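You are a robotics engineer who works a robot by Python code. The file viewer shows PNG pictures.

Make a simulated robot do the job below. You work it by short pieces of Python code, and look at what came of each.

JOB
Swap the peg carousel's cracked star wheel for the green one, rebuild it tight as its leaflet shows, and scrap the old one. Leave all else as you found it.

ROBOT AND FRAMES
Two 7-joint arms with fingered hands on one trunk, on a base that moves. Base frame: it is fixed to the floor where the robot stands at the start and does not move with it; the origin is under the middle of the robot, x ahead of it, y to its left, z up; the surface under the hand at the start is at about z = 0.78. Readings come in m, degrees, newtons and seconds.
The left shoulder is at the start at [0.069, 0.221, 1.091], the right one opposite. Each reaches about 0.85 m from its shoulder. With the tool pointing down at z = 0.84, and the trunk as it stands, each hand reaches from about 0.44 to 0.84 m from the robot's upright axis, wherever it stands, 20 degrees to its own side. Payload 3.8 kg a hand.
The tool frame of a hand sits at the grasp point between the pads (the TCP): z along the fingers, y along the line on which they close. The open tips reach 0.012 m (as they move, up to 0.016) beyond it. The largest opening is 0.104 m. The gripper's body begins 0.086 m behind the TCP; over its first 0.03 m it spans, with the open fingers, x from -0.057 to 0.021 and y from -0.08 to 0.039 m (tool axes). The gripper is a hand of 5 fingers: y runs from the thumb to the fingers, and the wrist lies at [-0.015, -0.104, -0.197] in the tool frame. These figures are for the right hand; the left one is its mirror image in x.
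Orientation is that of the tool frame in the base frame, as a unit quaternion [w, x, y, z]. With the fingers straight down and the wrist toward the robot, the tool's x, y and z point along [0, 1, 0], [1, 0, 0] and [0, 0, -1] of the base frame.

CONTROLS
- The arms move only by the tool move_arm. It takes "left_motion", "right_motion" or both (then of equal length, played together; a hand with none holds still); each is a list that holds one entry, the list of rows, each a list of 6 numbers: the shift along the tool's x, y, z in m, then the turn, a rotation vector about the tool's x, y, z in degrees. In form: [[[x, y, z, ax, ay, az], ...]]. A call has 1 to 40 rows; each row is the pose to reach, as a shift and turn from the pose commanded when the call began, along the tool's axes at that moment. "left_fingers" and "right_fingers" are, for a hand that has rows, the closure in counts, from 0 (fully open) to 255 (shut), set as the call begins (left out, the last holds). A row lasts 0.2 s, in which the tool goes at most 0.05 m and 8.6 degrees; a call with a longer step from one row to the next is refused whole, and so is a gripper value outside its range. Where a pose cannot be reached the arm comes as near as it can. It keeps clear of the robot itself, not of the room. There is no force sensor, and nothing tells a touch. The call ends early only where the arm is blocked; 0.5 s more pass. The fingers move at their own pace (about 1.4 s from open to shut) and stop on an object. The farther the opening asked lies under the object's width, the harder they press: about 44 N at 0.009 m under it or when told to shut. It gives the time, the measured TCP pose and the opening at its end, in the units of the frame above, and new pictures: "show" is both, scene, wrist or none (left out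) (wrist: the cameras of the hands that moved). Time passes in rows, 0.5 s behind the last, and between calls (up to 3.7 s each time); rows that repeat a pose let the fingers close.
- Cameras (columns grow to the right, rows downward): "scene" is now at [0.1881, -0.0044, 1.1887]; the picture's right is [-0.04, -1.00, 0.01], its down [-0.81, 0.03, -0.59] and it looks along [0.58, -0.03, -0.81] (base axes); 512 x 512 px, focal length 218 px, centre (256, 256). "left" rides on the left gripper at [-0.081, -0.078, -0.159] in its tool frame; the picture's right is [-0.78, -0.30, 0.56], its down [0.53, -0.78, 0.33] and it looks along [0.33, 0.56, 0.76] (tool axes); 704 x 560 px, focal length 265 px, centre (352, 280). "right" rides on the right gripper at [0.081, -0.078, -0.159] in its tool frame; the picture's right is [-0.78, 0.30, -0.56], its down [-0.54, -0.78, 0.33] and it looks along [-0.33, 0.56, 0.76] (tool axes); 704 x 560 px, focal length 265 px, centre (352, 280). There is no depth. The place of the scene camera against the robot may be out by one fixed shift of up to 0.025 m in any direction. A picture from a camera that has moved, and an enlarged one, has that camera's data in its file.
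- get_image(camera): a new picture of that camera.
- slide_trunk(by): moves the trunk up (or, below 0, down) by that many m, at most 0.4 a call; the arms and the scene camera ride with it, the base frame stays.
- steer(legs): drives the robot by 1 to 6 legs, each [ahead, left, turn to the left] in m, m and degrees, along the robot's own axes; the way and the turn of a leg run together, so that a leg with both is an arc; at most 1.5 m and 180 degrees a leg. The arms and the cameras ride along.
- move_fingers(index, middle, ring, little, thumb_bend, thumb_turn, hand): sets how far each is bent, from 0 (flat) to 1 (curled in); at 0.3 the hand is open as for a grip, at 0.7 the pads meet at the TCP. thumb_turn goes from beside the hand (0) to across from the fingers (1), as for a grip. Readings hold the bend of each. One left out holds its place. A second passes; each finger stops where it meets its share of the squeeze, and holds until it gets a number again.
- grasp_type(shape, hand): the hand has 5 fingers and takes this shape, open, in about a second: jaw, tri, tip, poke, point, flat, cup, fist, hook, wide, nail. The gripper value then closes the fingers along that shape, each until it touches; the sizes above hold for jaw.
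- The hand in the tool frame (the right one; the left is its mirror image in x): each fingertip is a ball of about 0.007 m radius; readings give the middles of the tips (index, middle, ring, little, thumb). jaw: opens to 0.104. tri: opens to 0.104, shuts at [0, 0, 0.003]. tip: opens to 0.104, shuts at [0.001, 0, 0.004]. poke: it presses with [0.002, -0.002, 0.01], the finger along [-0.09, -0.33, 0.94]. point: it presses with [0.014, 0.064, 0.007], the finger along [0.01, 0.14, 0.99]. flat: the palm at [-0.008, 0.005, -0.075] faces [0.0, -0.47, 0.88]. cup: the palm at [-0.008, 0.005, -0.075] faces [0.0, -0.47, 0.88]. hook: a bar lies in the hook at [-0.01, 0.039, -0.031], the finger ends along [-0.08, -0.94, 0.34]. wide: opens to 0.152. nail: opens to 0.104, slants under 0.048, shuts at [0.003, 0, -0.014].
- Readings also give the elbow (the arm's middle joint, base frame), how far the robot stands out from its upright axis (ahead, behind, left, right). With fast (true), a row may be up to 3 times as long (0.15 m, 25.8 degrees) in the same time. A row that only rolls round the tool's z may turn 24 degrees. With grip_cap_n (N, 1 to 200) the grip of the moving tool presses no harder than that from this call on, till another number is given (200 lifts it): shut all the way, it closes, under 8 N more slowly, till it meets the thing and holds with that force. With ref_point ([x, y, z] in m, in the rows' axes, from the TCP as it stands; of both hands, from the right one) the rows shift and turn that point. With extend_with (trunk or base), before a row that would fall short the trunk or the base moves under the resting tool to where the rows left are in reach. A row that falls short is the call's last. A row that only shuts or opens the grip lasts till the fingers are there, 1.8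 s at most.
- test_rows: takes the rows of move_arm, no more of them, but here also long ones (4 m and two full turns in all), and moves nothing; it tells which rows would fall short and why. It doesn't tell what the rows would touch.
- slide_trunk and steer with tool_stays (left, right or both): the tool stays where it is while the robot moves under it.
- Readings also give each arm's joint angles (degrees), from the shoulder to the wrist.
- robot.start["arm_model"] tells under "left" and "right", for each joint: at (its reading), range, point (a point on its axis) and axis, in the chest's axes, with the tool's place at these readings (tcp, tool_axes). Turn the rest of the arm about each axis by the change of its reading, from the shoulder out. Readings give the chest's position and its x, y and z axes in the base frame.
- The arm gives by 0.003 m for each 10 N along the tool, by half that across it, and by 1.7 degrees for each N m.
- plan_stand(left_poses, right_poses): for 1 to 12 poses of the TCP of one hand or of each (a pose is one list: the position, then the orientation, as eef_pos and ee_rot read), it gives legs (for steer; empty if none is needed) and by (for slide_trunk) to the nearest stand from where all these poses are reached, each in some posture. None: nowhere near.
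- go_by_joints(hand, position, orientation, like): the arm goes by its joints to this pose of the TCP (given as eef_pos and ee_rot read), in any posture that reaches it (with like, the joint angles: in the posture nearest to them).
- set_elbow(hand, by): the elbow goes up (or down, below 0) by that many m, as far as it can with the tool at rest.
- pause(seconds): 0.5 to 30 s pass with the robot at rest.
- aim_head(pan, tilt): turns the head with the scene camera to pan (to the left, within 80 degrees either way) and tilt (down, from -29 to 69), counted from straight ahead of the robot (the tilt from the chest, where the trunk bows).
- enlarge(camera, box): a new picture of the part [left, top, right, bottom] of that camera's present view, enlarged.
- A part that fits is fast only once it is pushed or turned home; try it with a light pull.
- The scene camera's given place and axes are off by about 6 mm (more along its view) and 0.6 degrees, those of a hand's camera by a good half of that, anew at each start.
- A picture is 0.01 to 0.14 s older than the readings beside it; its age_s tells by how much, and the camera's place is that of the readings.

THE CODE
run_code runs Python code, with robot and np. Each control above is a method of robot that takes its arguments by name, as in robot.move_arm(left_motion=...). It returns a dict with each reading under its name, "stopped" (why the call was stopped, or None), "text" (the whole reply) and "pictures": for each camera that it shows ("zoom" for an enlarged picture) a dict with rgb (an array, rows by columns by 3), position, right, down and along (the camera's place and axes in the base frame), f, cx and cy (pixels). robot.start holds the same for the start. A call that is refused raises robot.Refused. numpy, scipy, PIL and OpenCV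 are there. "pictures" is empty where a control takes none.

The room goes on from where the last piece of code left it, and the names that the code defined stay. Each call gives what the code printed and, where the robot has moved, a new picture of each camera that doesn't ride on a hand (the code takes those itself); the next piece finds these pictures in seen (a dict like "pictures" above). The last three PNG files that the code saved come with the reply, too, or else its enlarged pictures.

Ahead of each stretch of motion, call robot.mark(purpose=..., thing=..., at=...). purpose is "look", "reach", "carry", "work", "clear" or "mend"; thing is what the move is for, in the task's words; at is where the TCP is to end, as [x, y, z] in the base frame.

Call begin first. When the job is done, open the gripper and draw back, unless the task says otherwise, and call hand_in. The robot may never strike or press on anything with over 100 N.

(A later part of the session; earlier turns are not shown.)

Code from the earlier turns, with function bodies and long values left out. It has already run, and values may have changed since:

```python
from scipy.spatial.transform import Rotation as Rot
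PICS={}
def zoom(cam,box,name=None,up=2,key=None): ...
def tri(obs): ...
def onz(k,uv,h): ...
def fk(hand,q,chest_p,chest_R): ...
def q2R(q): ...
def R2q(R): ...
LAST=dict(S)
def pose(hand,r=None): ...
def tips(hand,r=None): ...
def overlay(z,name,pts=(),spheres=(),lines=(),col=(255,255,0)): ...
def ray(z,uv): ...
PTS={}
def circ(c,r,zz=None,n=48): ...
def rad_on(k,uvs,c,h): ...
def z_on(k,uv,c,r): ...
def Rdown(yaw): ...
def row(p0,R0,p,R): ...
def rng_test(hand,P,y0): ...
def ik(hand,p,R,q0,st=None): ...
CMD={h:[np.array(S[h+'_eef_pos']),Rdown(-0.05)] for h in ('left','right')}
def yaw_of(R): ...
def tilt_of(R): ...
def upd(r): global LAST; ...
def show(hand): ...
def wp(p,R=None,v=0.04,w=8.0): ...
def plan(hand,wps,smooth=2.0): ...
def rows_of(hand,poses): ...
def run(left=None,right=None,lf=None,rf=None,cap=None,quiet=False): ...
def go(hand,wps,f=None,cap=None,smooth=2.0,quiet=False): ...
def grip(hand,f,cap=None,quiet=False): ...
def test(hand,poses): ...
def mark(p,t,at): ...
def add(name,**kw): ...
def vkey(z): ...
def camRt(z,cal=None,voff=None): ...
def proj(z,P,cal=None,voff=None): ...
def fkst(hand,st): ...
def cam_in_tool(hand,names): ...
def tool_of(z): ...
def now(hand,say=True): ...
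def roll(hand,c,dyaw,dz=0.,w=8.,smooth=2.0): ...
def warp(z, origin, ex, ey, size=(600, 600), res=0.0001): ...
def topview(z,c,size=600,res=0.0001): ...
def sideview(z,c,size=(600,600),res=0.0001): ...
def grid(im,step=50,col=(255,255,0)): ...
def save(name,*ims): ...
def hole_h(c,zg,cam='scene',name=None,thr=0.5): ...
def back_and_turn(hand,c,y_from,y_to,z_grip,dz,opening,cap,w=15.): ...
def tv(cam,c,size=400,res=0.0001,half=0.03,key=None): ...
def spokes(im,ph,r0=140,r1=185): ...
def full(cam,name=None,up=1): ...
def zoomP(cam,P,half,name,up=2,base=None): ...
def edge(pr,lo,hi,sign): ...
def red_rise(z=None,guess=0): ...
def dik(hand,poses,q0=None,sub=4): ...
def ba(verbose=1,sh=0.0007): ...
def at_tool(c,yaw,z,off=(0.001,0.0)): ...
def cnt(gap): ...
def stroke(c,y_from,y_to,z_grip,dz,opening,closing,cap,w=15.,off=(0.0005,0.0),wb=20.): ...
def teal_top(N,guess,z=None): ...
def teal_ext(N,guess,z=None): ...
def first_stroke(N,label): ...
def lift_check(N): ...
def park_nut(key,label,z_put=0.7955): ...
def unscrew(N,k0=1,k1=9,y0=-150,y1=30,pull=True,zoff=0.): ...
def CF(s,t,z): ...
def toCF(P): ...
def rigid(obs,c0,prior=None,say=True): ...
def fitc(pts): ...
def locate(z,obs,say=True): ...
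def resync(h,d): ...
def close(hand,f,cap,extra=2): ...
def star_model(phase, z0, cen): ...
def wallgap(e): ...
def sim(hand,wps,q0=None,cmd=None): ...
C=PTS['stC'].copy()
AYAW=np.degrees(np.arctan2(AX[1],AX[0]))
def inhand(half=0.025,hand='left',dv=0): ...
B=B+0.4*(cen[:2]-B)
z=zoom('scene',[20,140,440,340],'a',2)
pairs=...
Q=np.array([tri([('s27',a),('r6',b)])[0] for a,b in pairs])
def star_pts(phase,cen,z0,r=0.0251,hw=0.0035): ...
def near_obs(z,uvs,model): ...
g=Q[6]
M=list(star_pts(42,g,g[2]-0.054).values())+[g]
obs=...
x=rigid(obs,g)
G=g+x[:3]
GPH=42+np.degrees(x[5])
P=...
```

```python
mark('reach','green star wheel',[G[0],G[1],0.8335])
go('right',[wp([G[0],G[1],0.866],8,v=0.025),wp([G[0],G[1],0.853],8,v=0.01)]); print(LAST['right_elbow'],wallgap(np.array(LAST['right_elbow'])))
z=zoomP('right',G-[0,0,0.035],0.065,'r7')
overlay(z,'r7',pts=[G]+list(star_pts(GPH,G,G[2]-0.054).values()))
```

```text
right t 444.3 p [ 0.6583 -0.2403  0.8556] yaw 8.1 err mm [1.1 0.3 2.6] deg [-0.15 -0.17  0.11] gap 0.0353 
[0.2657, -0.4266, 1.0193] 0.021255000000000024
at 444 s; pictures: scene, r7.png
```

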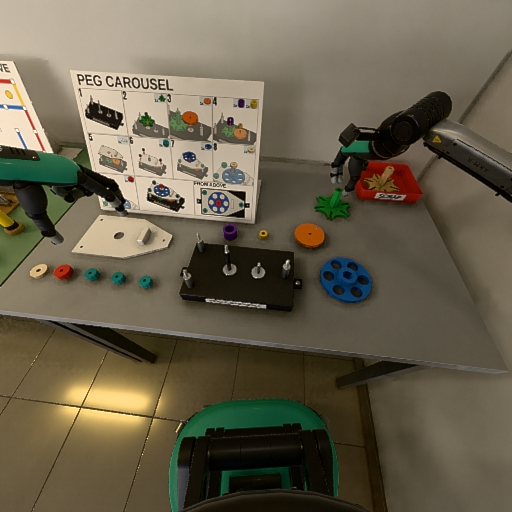

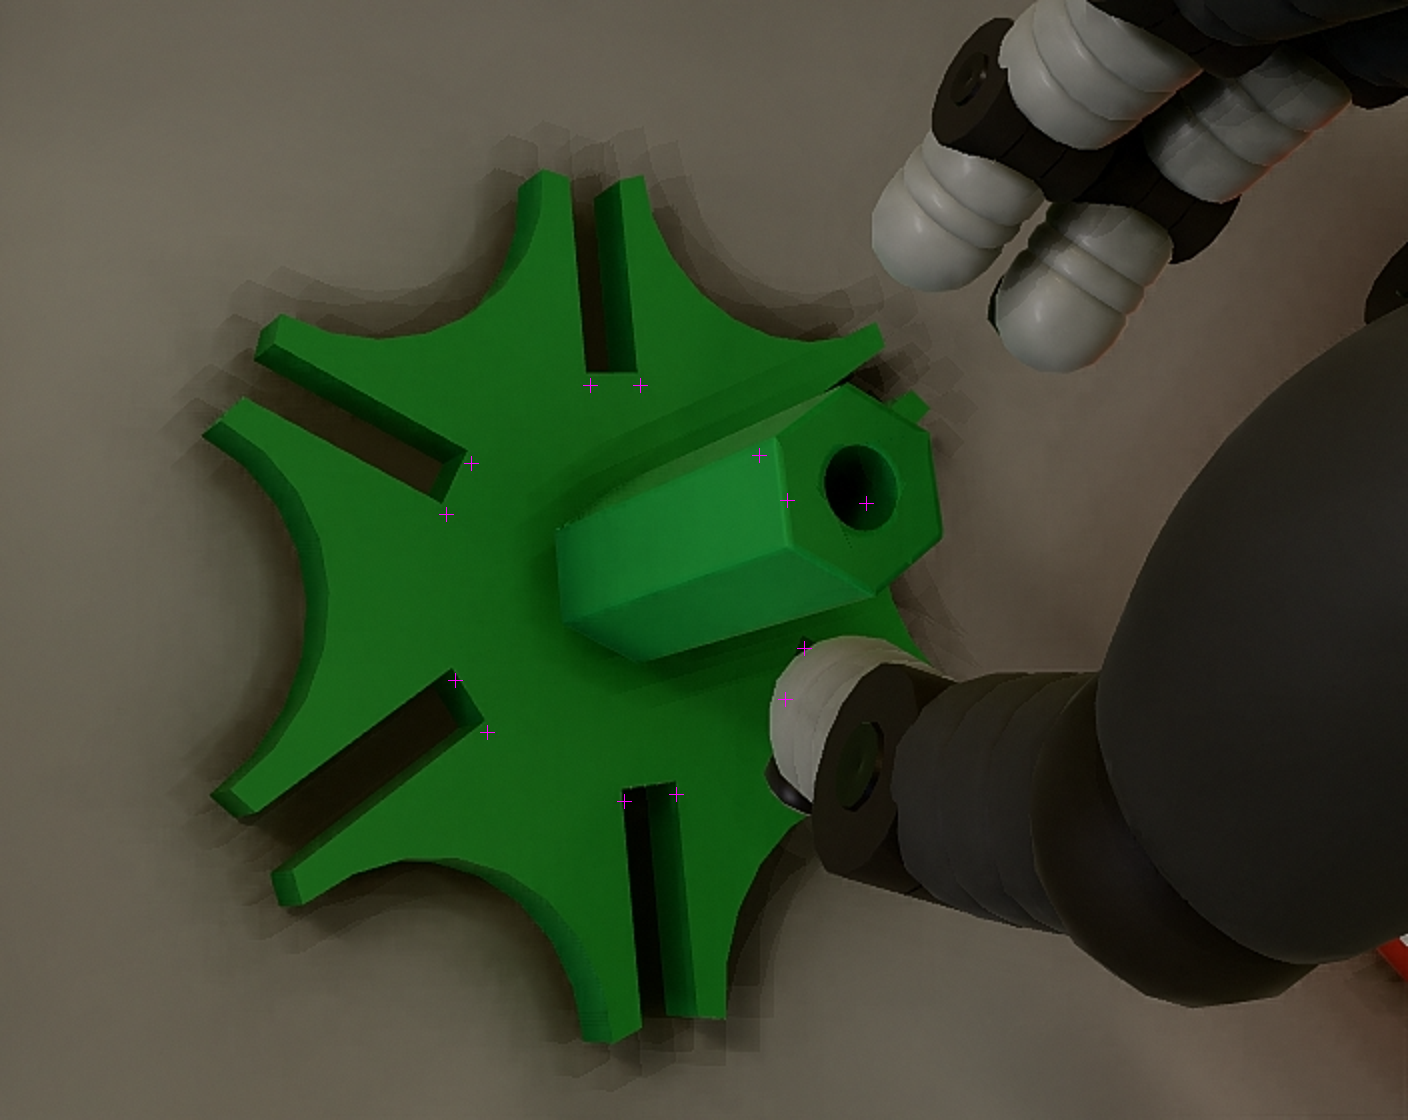

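```python
z=PICS['r7']
M=list(star_pts(GPH,G,G[2]-0.054).values())+[G]
obs=near_obs(z,[(587,373),(637,373),(467,450),(442,502),(452,668),(484,719),(622,789),(675,782),(862,487)],M)
x=rigid(obs,G); p,R=tool_of(z); print('top in tool',R.T@(G+x[:3]-p),'yaw diff',GPH+np.degrees(x[5])-yaw_of(R))
Rg=Rot.from_rotvec(x[3:]).as_matrix()
def onplane(z,uv,c,n):
    o,d=ray(z,uv); return o+d*((c-o)@n)/(d@n)
c0=G+x[:3]+Rg@[0,0,-0.054]
for uv in [(571,181),(621,180),(274,346),(243,397),(256,813),(293,868),(641,1028),(696,1017),(587,373),(637,373)]:
    P=Rg.T@(onplane(z,uv,c0,Rg[:,2])-c0); a=np.radians((np.degrees(np.arctan2(P[1],P[0]))-GPH+30)%60-30); r=np.hypot(P[0],P[1]); print((round(r*np.cos(a)*1000,1),round(r*np.sin(a)*1000,1)),end=' ')
z=PICS['st0']; T=np.array([C[0],C[1],C[2]-0.0188]); M=list(star_pts(49.5,T,T[2]-0.054).values())
obs=near_obs(z,[(361,238),(383,244),(297,258),(281,278),(270,358),(279,388),(339,438),(364,441)],M)+[(z,(535,272),C)]
print(); x=rigid(obs,T); p,R=tool_of(z); print('old top in tool',R.T@(T+x[:3]-p))
```

```text
shift mm [0.69 1.64 0.95] rot deg [-0.19  0.04  0.12] sd [0.44 0.38 0.77] [0.28 0.29 0.24] rms 0.16
top in tool [ 0.0016 -0.0001  0.0119] yaw diff 29.953172078871447
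(np.float64(50.6), np.float64(3.5)) (np.float64(51.2), np.float64(-3.7)) (np.float64(51.0), np.float64(-3.2)) (np.float64(51.2), np.float64(3.8)) (np.float64(51.1), np.float64(-3.4)) (np.float64(50.9), np.float64(3.7)) (np.float64(51.1), np.float64(-3.6)) (np.float64(51.2), np.float64(3.5)) (np.float64(25.1), np.float64(3.5)) (np.float64(25.1), np.float64(-3.5)) 
shift mm [-0.12 -0.17  1.52] rot deg [-0.95 -0.98 -5.56] sd [0.46 0.26 0.66] [0.18 0.24 0.23] rms 9.74
old top in tool [-0.0011  0.0005 -0.0071]
at 444 s; pictures: none, as the robot has not moved
```

```python
p0,R0=CMD['right']
pg=p0+R0@np.array([0.0014,0,0.0189])
go('right',[wp(pg,8,v=0.009)],quiet=True)
close('right',226,15,3)
za=inhand(0.06,'right'); PICS['g0']=za
mark('carry','green star wheel',[C[0],C[1],0.8665])
go('right',[wp(pg+[0,0,0.03],None,v=0.012)],smooth=1.5)
zb=inhand(0.06,'right'); PICS['g1']=zb
save('a',za['rgb'],zb['rgb'])
```

```text
right t 447.8 p [ 0.6568 -0.2392  0.836 ] yaw 8.1 err mm [-0.2  0.   1.9] deg [-0.15 -0.17  0.11] gap 0.0173 
  tips [[0.009, 0.0143, 0.0023], [-0.0098, 0.0153, 0.0032], [-0.0002, -0.0116, 0.0026]]
right t 449.0 p [ 0.6582 -0.2382  0.8675] yaw 8.1 err mm [1.2 1.  3.4] deg [-0.15 -0.17  0.11] gap 0.0173
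at 449 s; pictures: scene, a.png
```

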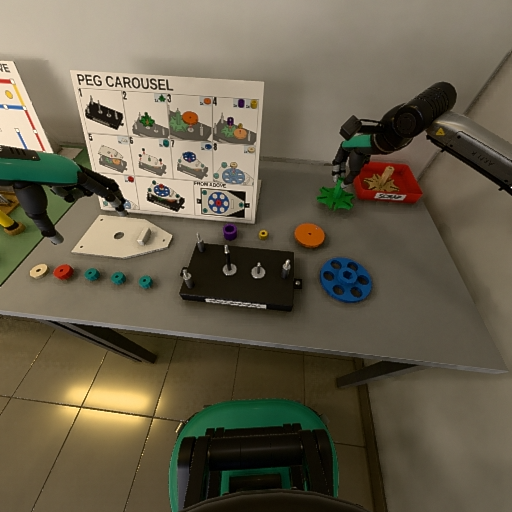

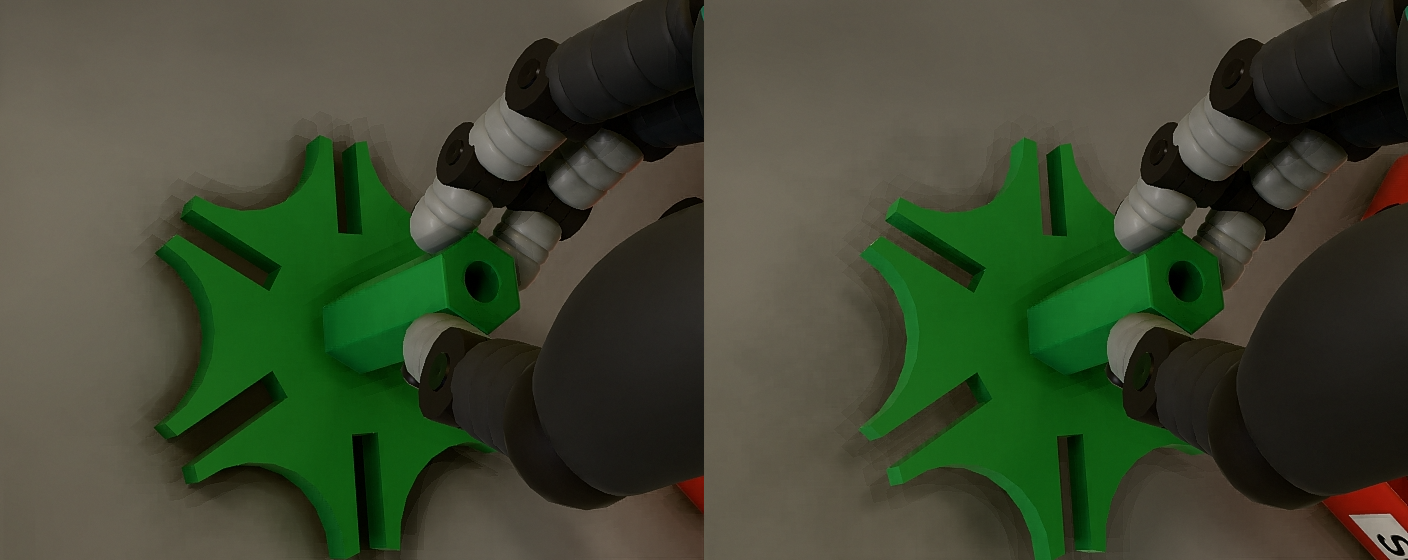

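```python
P=plan('right',[wp([0.635,-0.19,0.925],12,v=0.035),wp([0.53,-0.05,0.965],18),wp([C[0],C[1],0.968],21,v=0.03),wp([C[0],C[1],0.9525],21,v=0.007)],smooth=2.5)
test('right',P)
run(right=P); print(LAST['right_joint angles'])
z=zoomP('right',[C[0],C[1],0.905],0.075,'r8')
z=zoomP('left',[C[0],C[1],0.905],0.075,'l19')
z=zoomP('scene',[C[0],C[1],0.895],0.07,'s28')
```

```text
every row is in reach
right t 452.6 p [0.4407 0.0428 0.9554] yaw 20.9 err mm [0.2 0.2 2.9] deg [ 0.13  0.19 -0.06] gap 0.0166 
[90.2, 25.0, -68.5, 121.4, -125.9, 96.0, -114.6]
at 453 s; pictures: scene, r8.png, l19.png, s28.png
```

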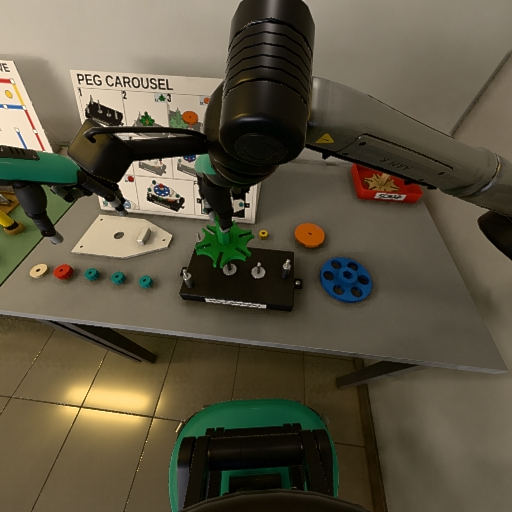

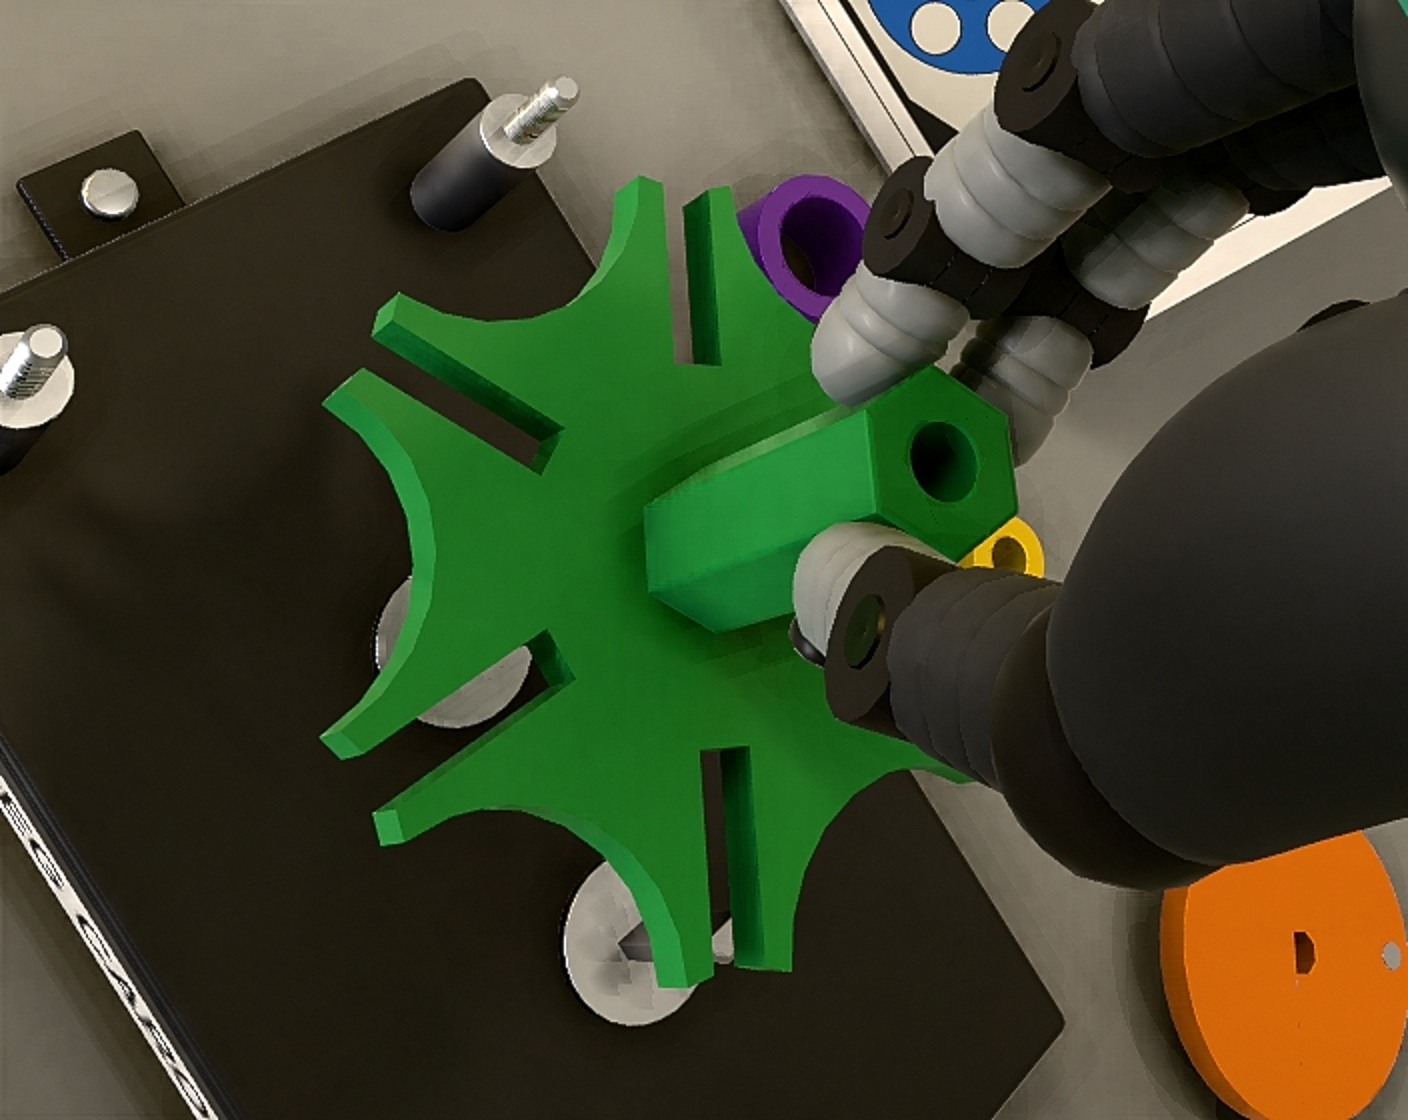

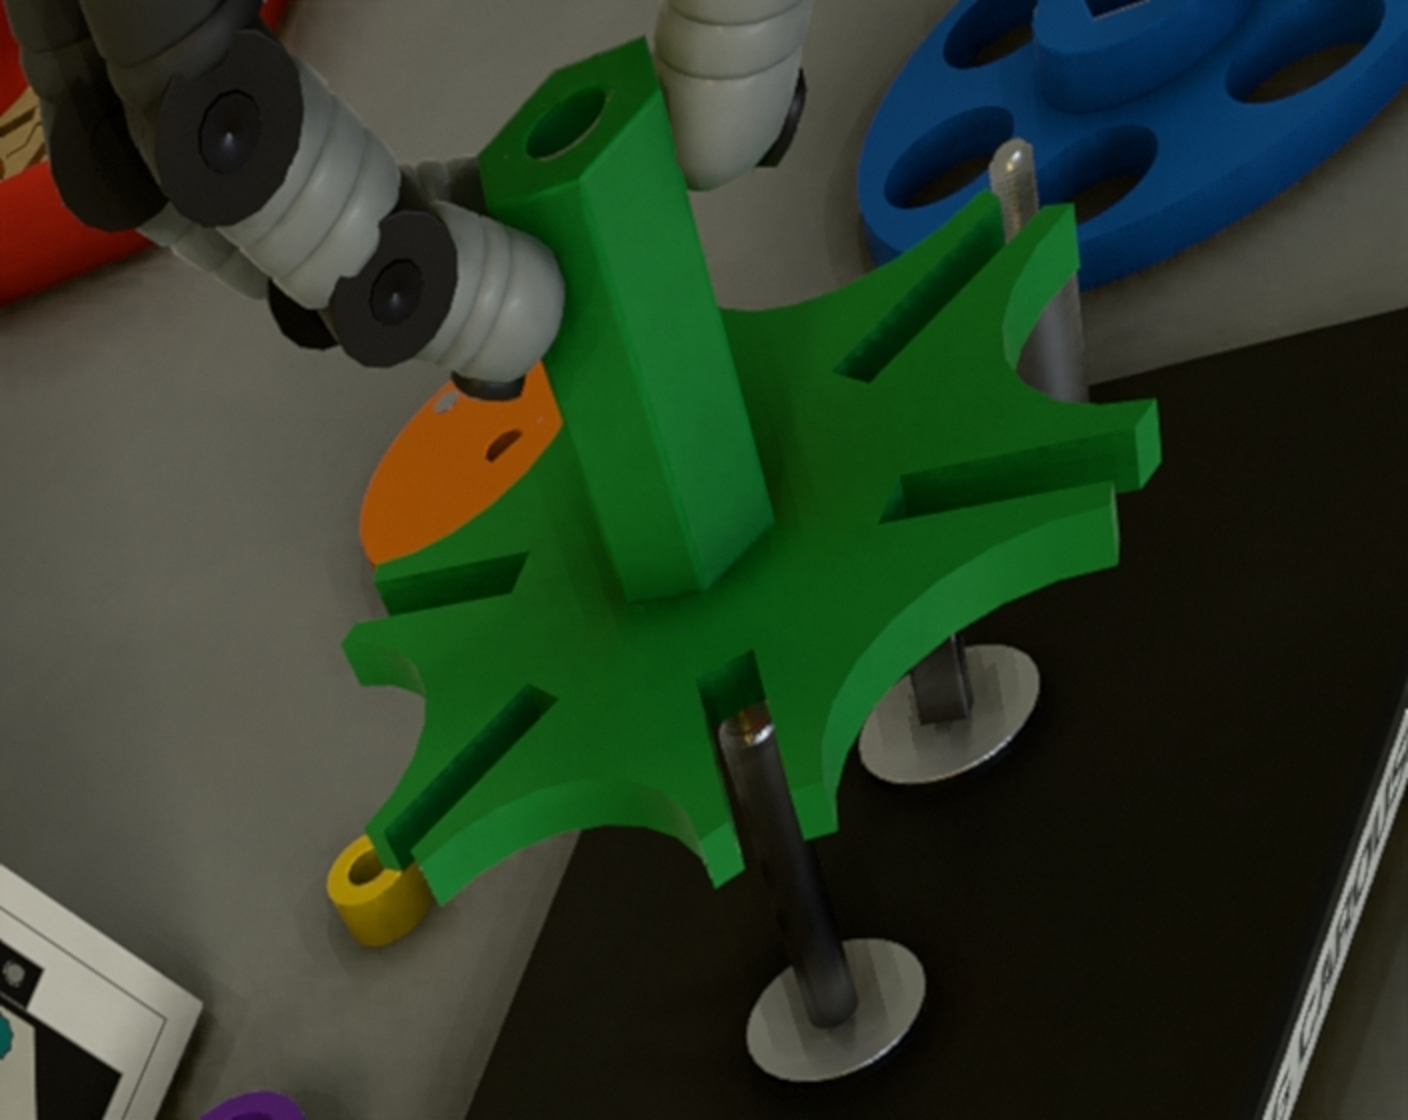

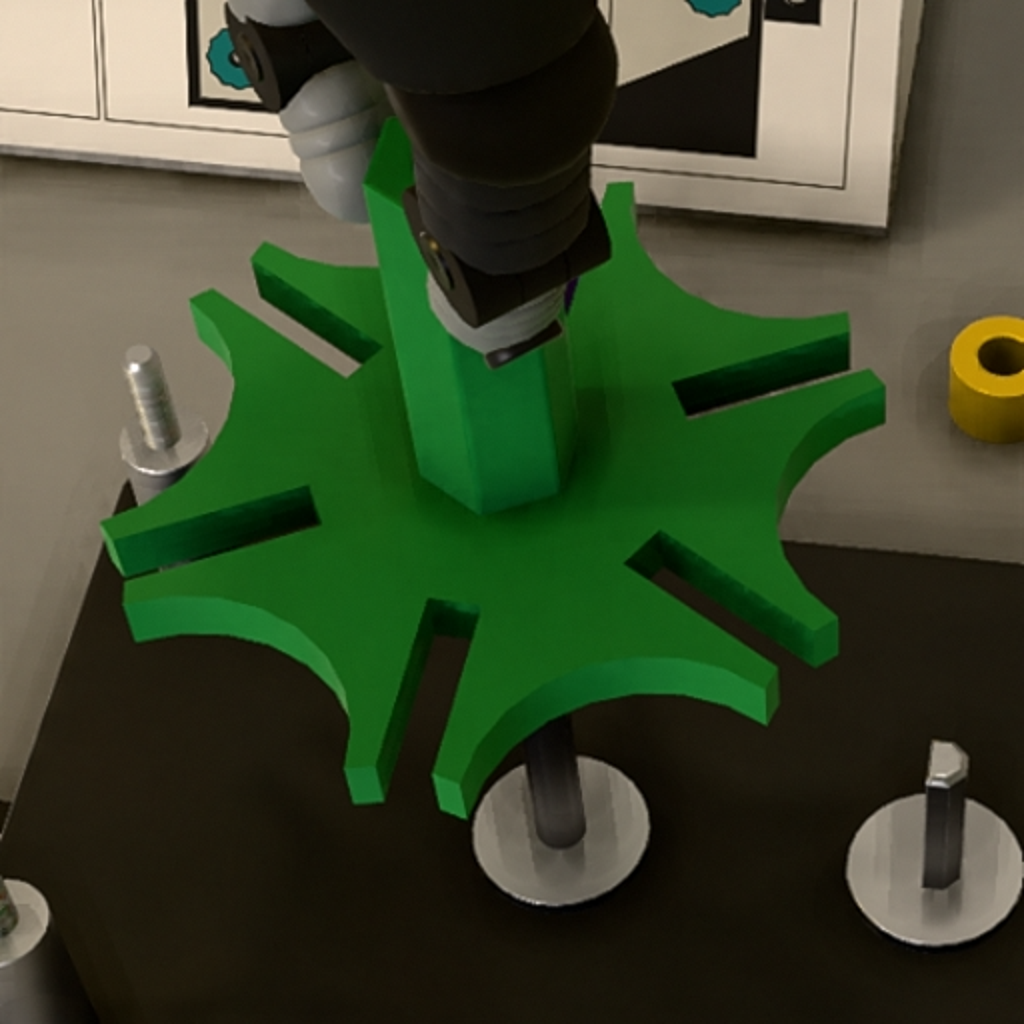

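```python
ZB=C[2]-0.0788
locate(dict(PICS['l19'],cmd=CMD['left']),[(PTS['stR'],(1013,148)),(np.array([C[0],C[1],ZB]),(837,1009))])
locate(PICS['r8'],[(PTS['stBL'],(566,89)),(PTS['stFL'],(46,341))])
c0=np.array([C[0],C[1],0.8995]); PH=AYAW+150
Mi=list(star_pts(PH,c0,c0[2]+0.006).values()); Mo=list(star_pts(PH,c0,c0[2]+0.006,0.0511,0.0035).values()); Mt=[c0+[0,0,0.060]]
os_=near_obs(PICS['s28'],[(428,598),(480,605),(309,485),(321,524),(382,346),(347,379),(672,383),(687,417),(624,563),(661,531)],Mi)+near_obs(PICS['s28'],[(375,767),(432,772),(114,541),(124,582),(251,260),(213,289),(849,333),(868,369),(778,669),(816,634)],Mo)
ol=near_obs(PICS['l19'],[(834,371),(867,381),(902,476),(879,522),(754,650),(697,677),(557,698),(530,685),(529,551),(513,590)],Mi)+[(PICS['l19'],(568,122),Mt[0])]
or_=near_obs(PICS['r8'],[(674,363),(721,366),(565,429),(542,474),(547,629),(576,679),(700,750),(749,746)],Mi)+[(PICS['r8'],(944,461),Mt[0])]
for o in (os_,ol,or_,os_+ol,os_+ol+or_): x=rigid(o,c0)
```

```text
cam corr [ 0.43 -0.53 -1.47] rms 0.79 true-cmd [ 0.17 -2.57 -1.84] [-0.04 -0.11 -0.31]
cam corr [-0.09 -0.48 -0.28] rms 0.55 true-cmd [-1.46  0.32  2.54] [-0.11  0.32 -0.18]
shift mm [0.68 0.61 1.16] rot deg [-1.45 -0.37 -2.25] sd [0.69 0.15 0.81] [0.32 0.37 0.18] rms 2.18
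shift mm [ 1.05 -2.72  0.  ] rot deg [-0.87  0.18 -1.7 ] sd [0.22 0.57 0.43] [0.26 0.2  0.22] rms 3.48
shift mm [-0.06  0.24  2.62] rot deg [-0.49  0.29 -2.38] sd [0.31 0.16 0.67] [0.25 0.3  0.24] rms 0.32
shift mm [-0.16  0.43  2.28] rot deg [-1.06  0.2  -2.01] sd [0.07 0.08 0.09] [0.19 0.15 0.12] rms 2.84
shift mm [-0.03  0.31  2.22] rot deg [-0.68  0.32 -2.06] sd [0.06 0.06 0.08] [0.14 0.13 0.11] rms 2.57
at 453 s; pictures: none, as the robot has not moved
```

```python
def corrected(hand,c_now,shift,rot_deg):
    """commanded pose after moving the held part by shift and turning it about c_now"""
    p,R=CMD[hand]; Q=Rot.from_rotvec(rot_deg,degrees=True).as_matrix()
    return np.asarray(c_now)+np.asarray(shift)+Q@(p-c_now),Q@R
pc,Rc=corrected('right',c0+[0,0.0003,0.0023],[0.00005,-0.0003,0],[0.6,-0.3,2.1])
mark('work','green star wheel',pc-[0,0,0.087])
go('right',[wp(pc-[0,0,0.004],Rc,v=0.003,w=1.5),wp(pc-[0,0,0.036],Rc,v=0.004)],smooth=1.5)
zb=inhand(0.06,'right'); z=zoomP('left',[C[0],C[1],0.88],0.075,None)
save('a',zb['rgb'],z['rgb'])
```

```text
right t 455.1 p [0.4403 0.0425 0.9189] yaw 23.2 err mm [0.  0.8 2.4] deg [-0.26  0.19  0.06] gap 0.0166
at 455 s; pictures: scene, a.png
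```

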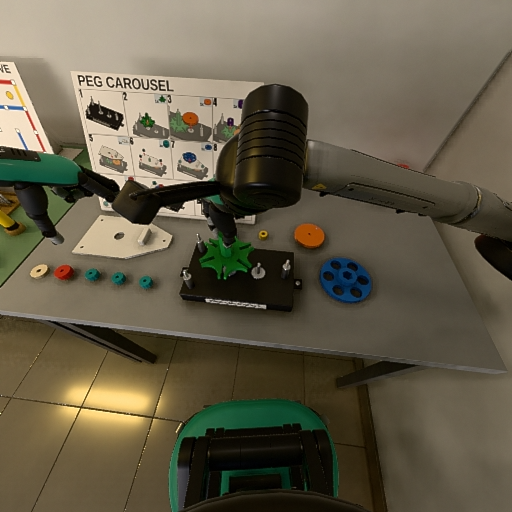

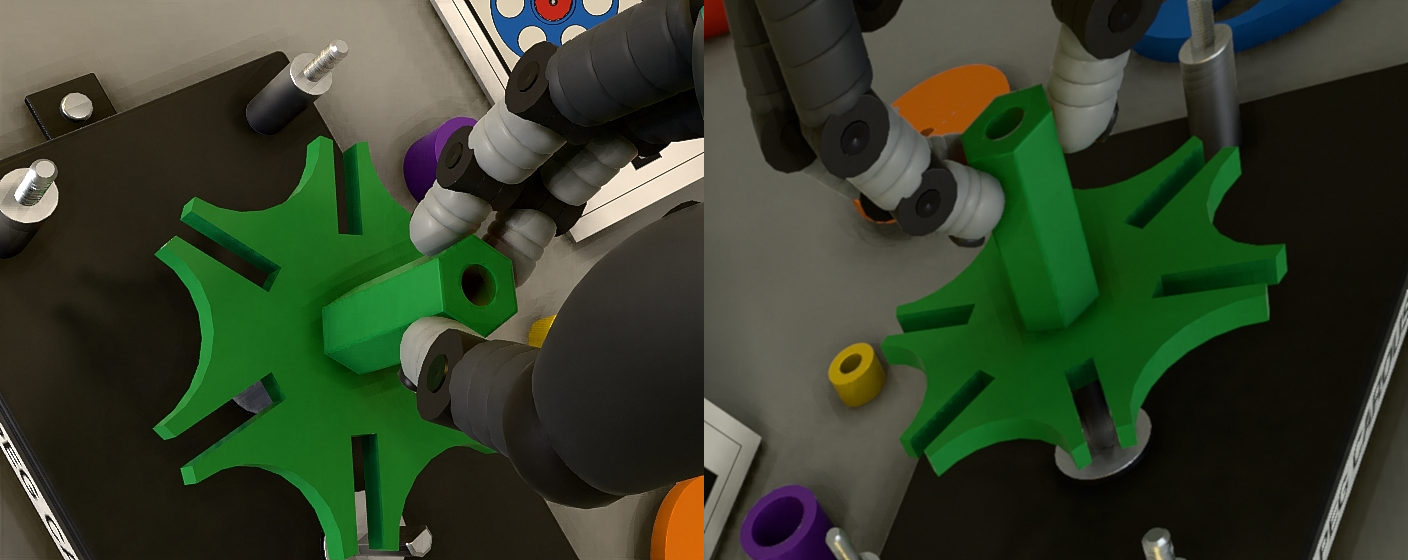

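```python
go('right',[wp(pc-[0,0,0.080],Rc,v=0.008),wp(pc-[0,0,0.0875],Rc,v=0.003)],smooth=1.5)
z=zoomP('right',[C[0],C[1],0.83],0.085,'r9')
c1=np.array([C[0],C[1],ZB])
overlay(z,'r9',pts=list(star_pts(PH,c1,ZB+0.006).values())+list(star_pts(PH,c1,ZB+0.006,0.0511).values())+[C,PTS['stBL'],PTS['stFL']])
z=zoomP('scene',[C[0],C[1],0.825],0.07,'s29')
overlay(z,'s29',pts=list(star_pts(PH,c1,ZB+0.006).values())+list(star_pts(PH,c1,ZB+0.006,0.0511).values()))
```

```text
right t 457.6 p [0.4393 0.0418 0.8703] yaw 23.3 err mm [-1.   0.1  5.3] deg [-0.16  0.13  0.16] gap 0.0164
at 458 s; pictures: scene, r9.png, s29.png
```

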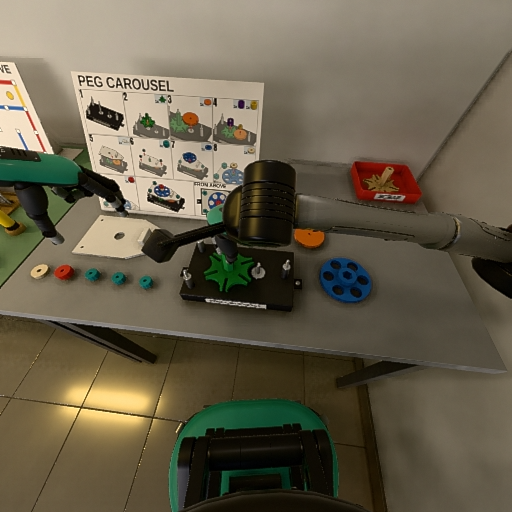

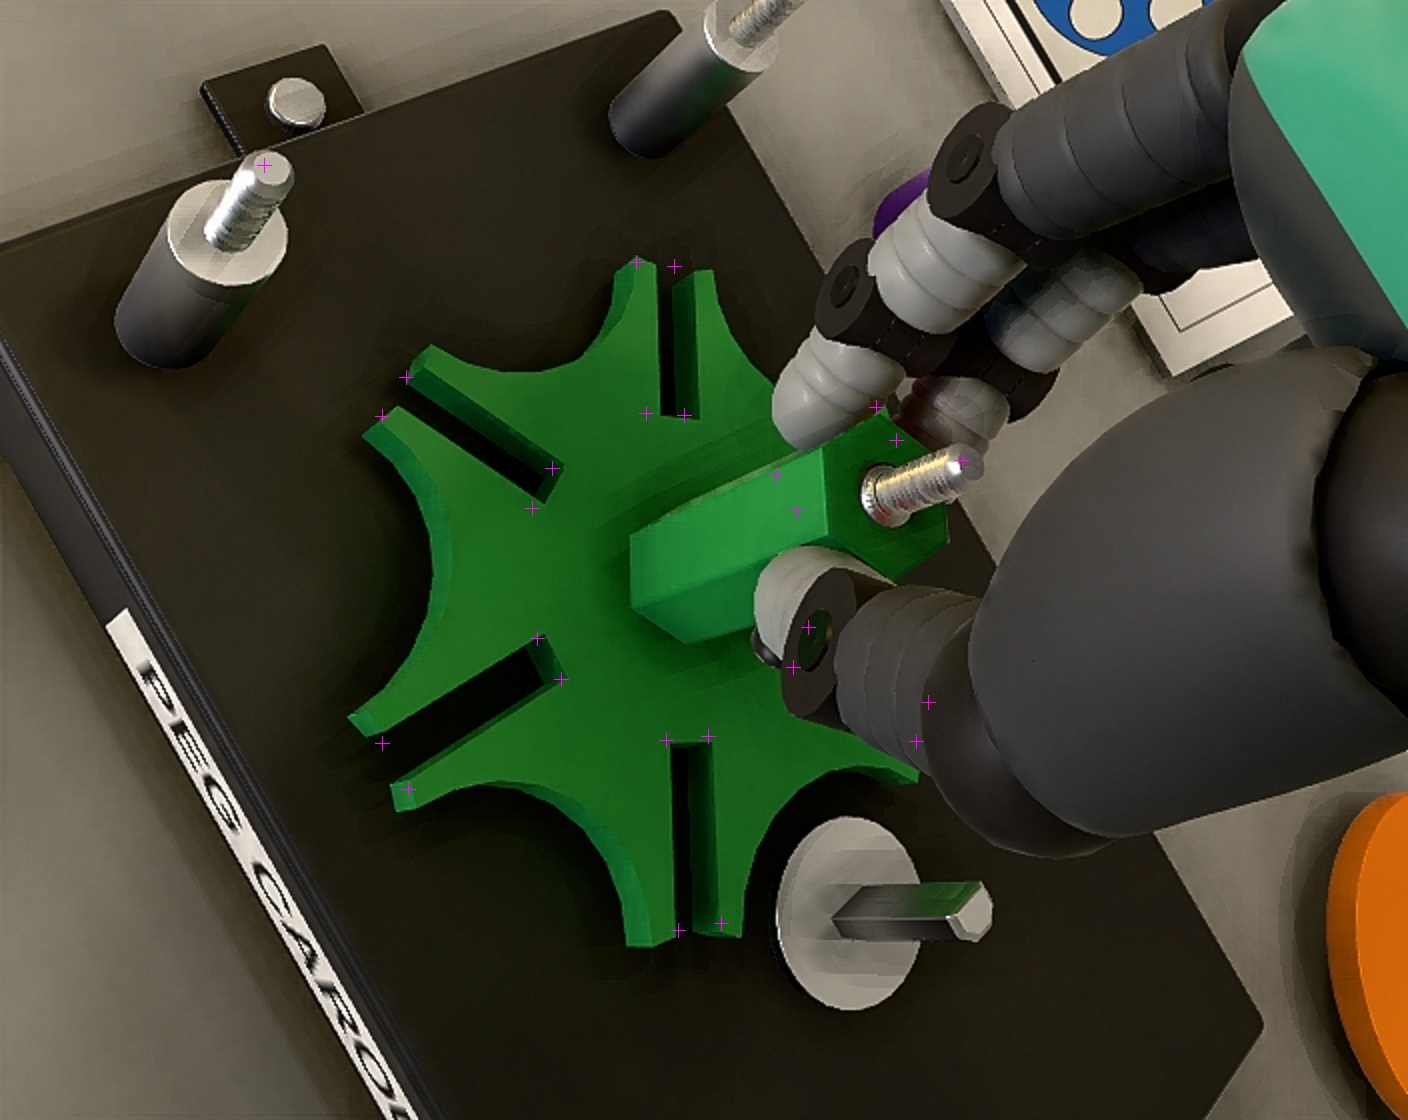

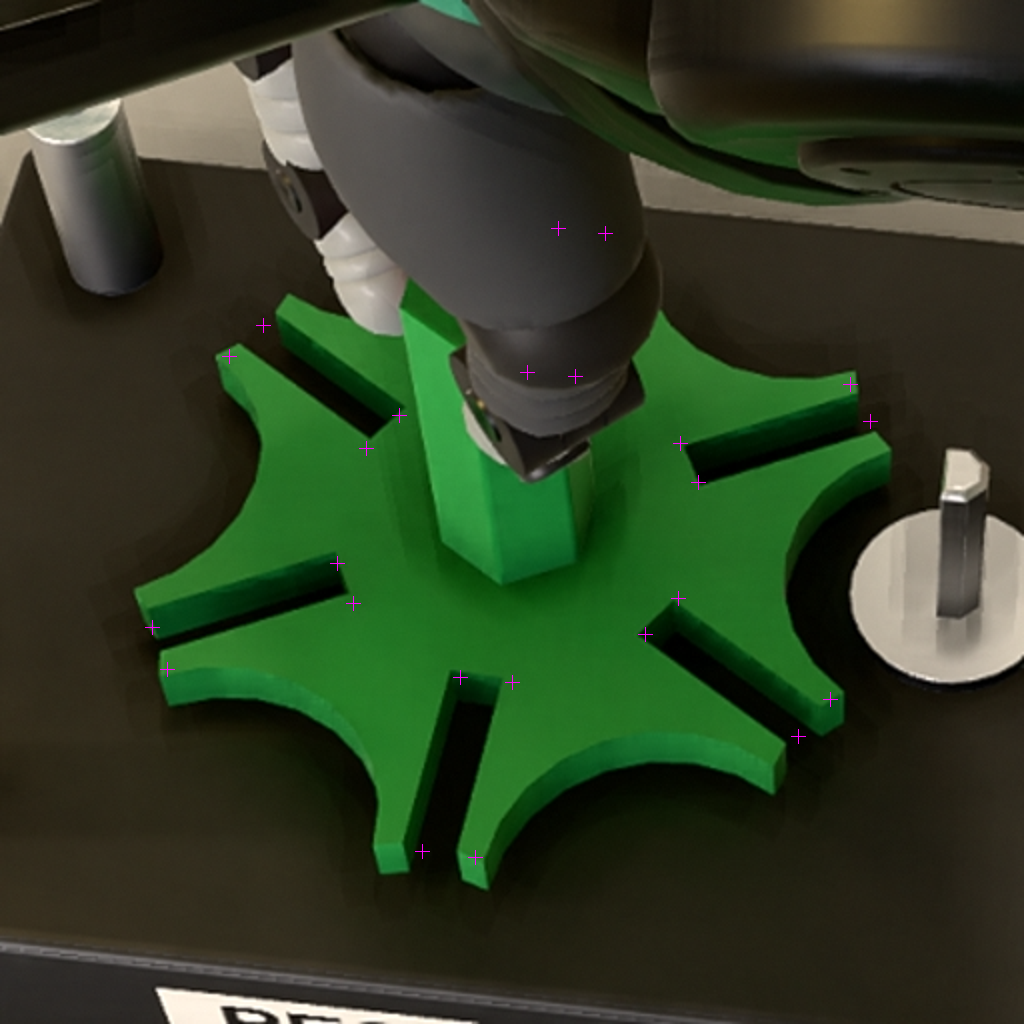

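```python
def star_fit(z,inner,tips_,ph=PH,zb=None):
    c=np.array([C[0],C[1],ZB if zb is None else zb])
    o=near_obs(z,inner,star_pts(ph,c,c[2]+0.006).values())+near_obs(z,tips_,star_pts(ph,c,c[2]+0.006,0.0511).values())
    return rigid(o,c,prior=(np.zeros(6),np.array([.0003,.0003,.002,.003,.003,1])))
x=star_fit(PICS['s29'],[(449,670),(501,678),(335,552),(348,593),(406,407),(372,439),(684,445),(700,485),(638,635),(675,600)],[(403,843),(457,851),(147,611),(160,651),(275,314),(240,344),(858,392),(875,432),(785,742),(823,708)],ph=PH-2.5)
dyaw=2.5-np.degrees(x[5]); print(dyaw)
p,R=CMD['right']
pn,Rn=corrected('right',c1,[0,0,0.002],[0,0,dyaw])
go('right',[wp(pn,Rn,v=0.002,w=1.2)],smooth=1)
z=zoomP('scene',[C[0],C[1],0.825],0.07,'s30')
overlay(z,'s30',pts=list(star_pts(PH,c1,ZB+0.006+x[2]).values())+list(star_pts(PH,c1,ZB+0.006+x[2],0.0511).values()))
```

```text
shift mm [0.08 0.03 0.9 ] rot deg [-0.04  0.09 -0.1 ] sd [0.26 0.11 0.45] [0.16 0.16 0.16] rms 0.34
2.5992345788642237
right t 458.6 p [0.4395 0.0417 0.8705] yaw 25.6 err mm [-0.8 -0.   3.5] deg [-0.16 -0.3  -0.13] gap 0.0161
at 459 s; pictures: scene, s30.png
```

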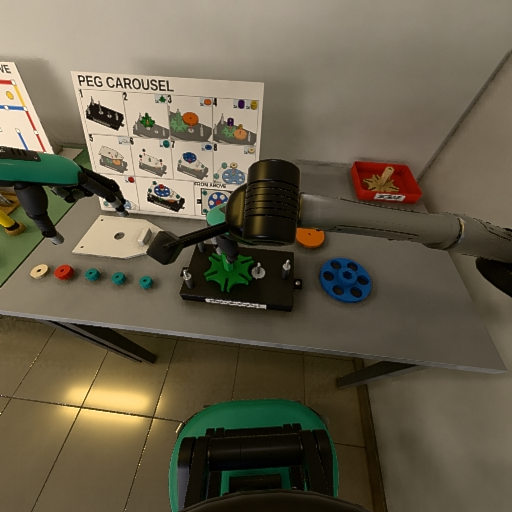

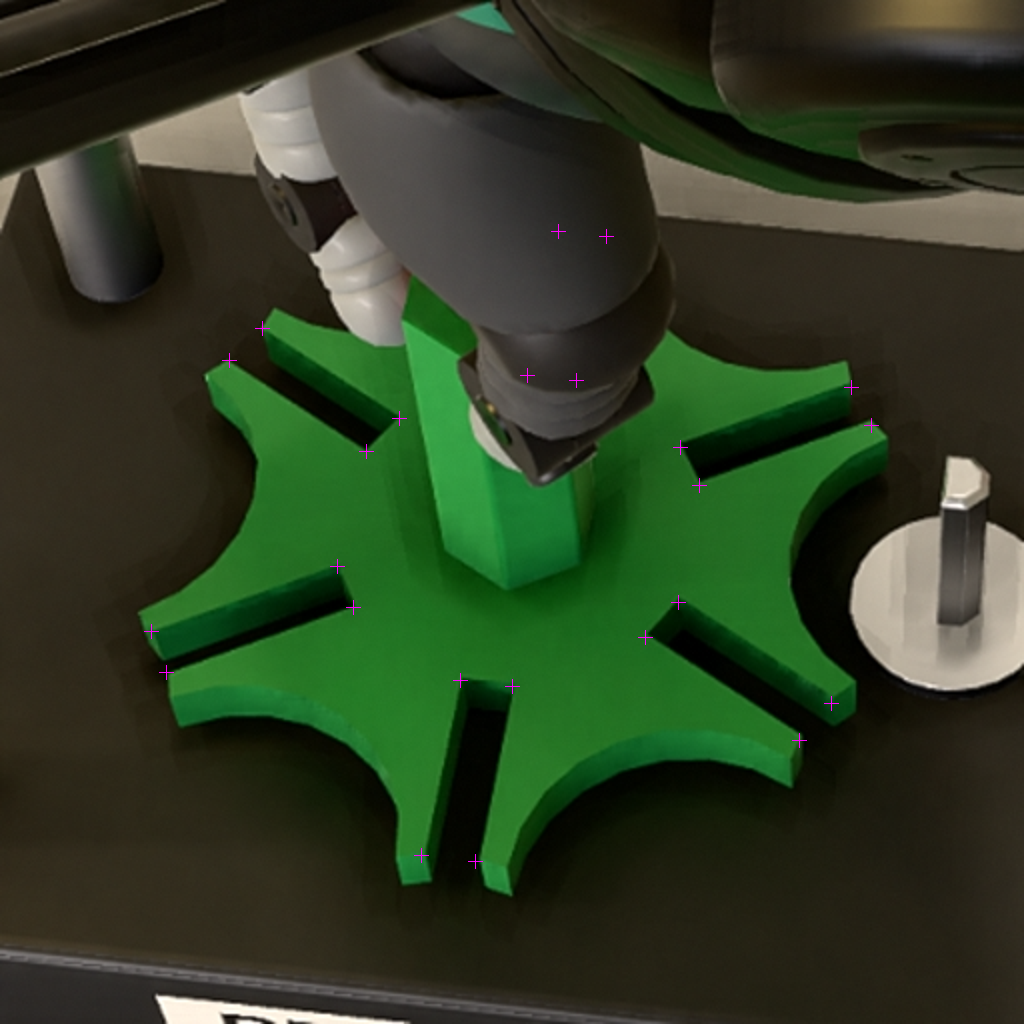

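```python
mark('clear','green star wheel',[0.60,-0.20,1.12])
grip('right',160)
z=zoomP('scene',[C[0],C[1],0.825],0.07,'s31')
overlay(z,'s31',pts=list(star_pts(PH,c1,ZB+0.0069).values())+list(star_pts(PH,c1,ZB+0.0069,0.0511).values()))
for P_,y in [((0.60,-0.20,1.12),15),((0.60,-0.22,1.12),0),((0.57,-0.2,1.12),5)]:
    sim('right',[wp([C[0],C[1],0.93],25.6),wp([0.52,-0.08,1.03],20),wp(P_,y)])
```

```text
right t 460.3 p [0.4403 0.0422 0.8677] yaw 25.6 err mm [0.  0.5 0.7] deg [-0.16 -0.3  -0.13] gap 0.0378 
end q [ 104.   43.  -53.   87. -108.   95. -157.] elbow [ 0.298 -0.402  1.116] min wall gap 0.047 at [ 0.56 -0.15  1.08] [ 0.3  -0.41  1.1 ] maxerr 0.0
end q [ 105.   44.  -55.   89. -114.   99. -144.] elbow [ 0.295 -0.406  1.119] min wall gap 0.044 at [ 0.58 -0.19  1.1 ] [ 0.29 -0.41  1.11] maxerr 0.0
end q [ 104.   46.  -53.   96. -111.  100. -143.] elbow [ 0.289 -0.413  1.115] min wall gap 0.038 at [ 0.57 -0.2   1.12] [ 0.29 -0.41  1.12] maxerr 0.0
at 460 s; pictures: scene, s31.png
```

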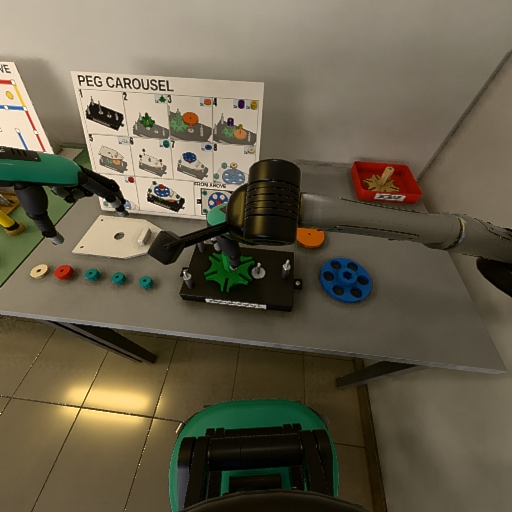

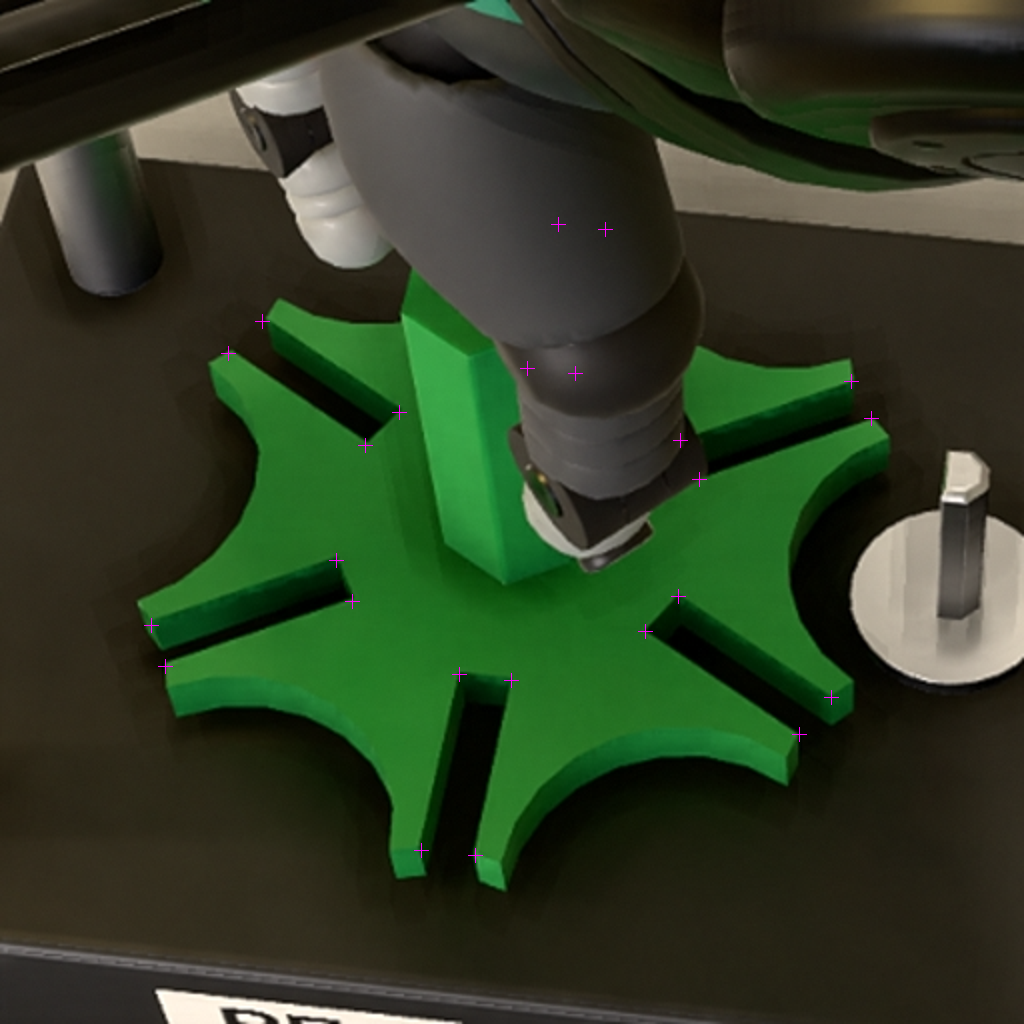

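```python
ZB=ZB+0.0006
p,R=CMD['right']
P=plan('right',[wp([p[0],p[1],0.925],25.6,v=0.025),wp([0.52,-0.08,1.03],18),wp([0.585,-0.21,1.12],8)])
test('right',P); run(right=P); print(LAST['right_elbow'],wallgap(np.array(LAST['right_elbow'])))
z=zoomP('scene',CF(0.025,0,0.83),0.085,'s32')
z=zoomP('scene',[0.546,-0.1515,0.797],0.06,None); PICS['s_or']=z
save('a',grid(topview(z,[0.546,-0.1515,0.7982],800,0.0001)))
```

```text
every row is in reach
right t 463.7 p [ 0.5862 -0.2102  1.123 ] yaw 8.1 err mm [ 1.2 -0.2  3. ] deg [-0.31 -0.18  0.11] gap 0.0381 
[0.2892, -0.4108, 1.1165] 0.04057999999999995
at 464 s; pictures: scene, s32.png, a.png
```

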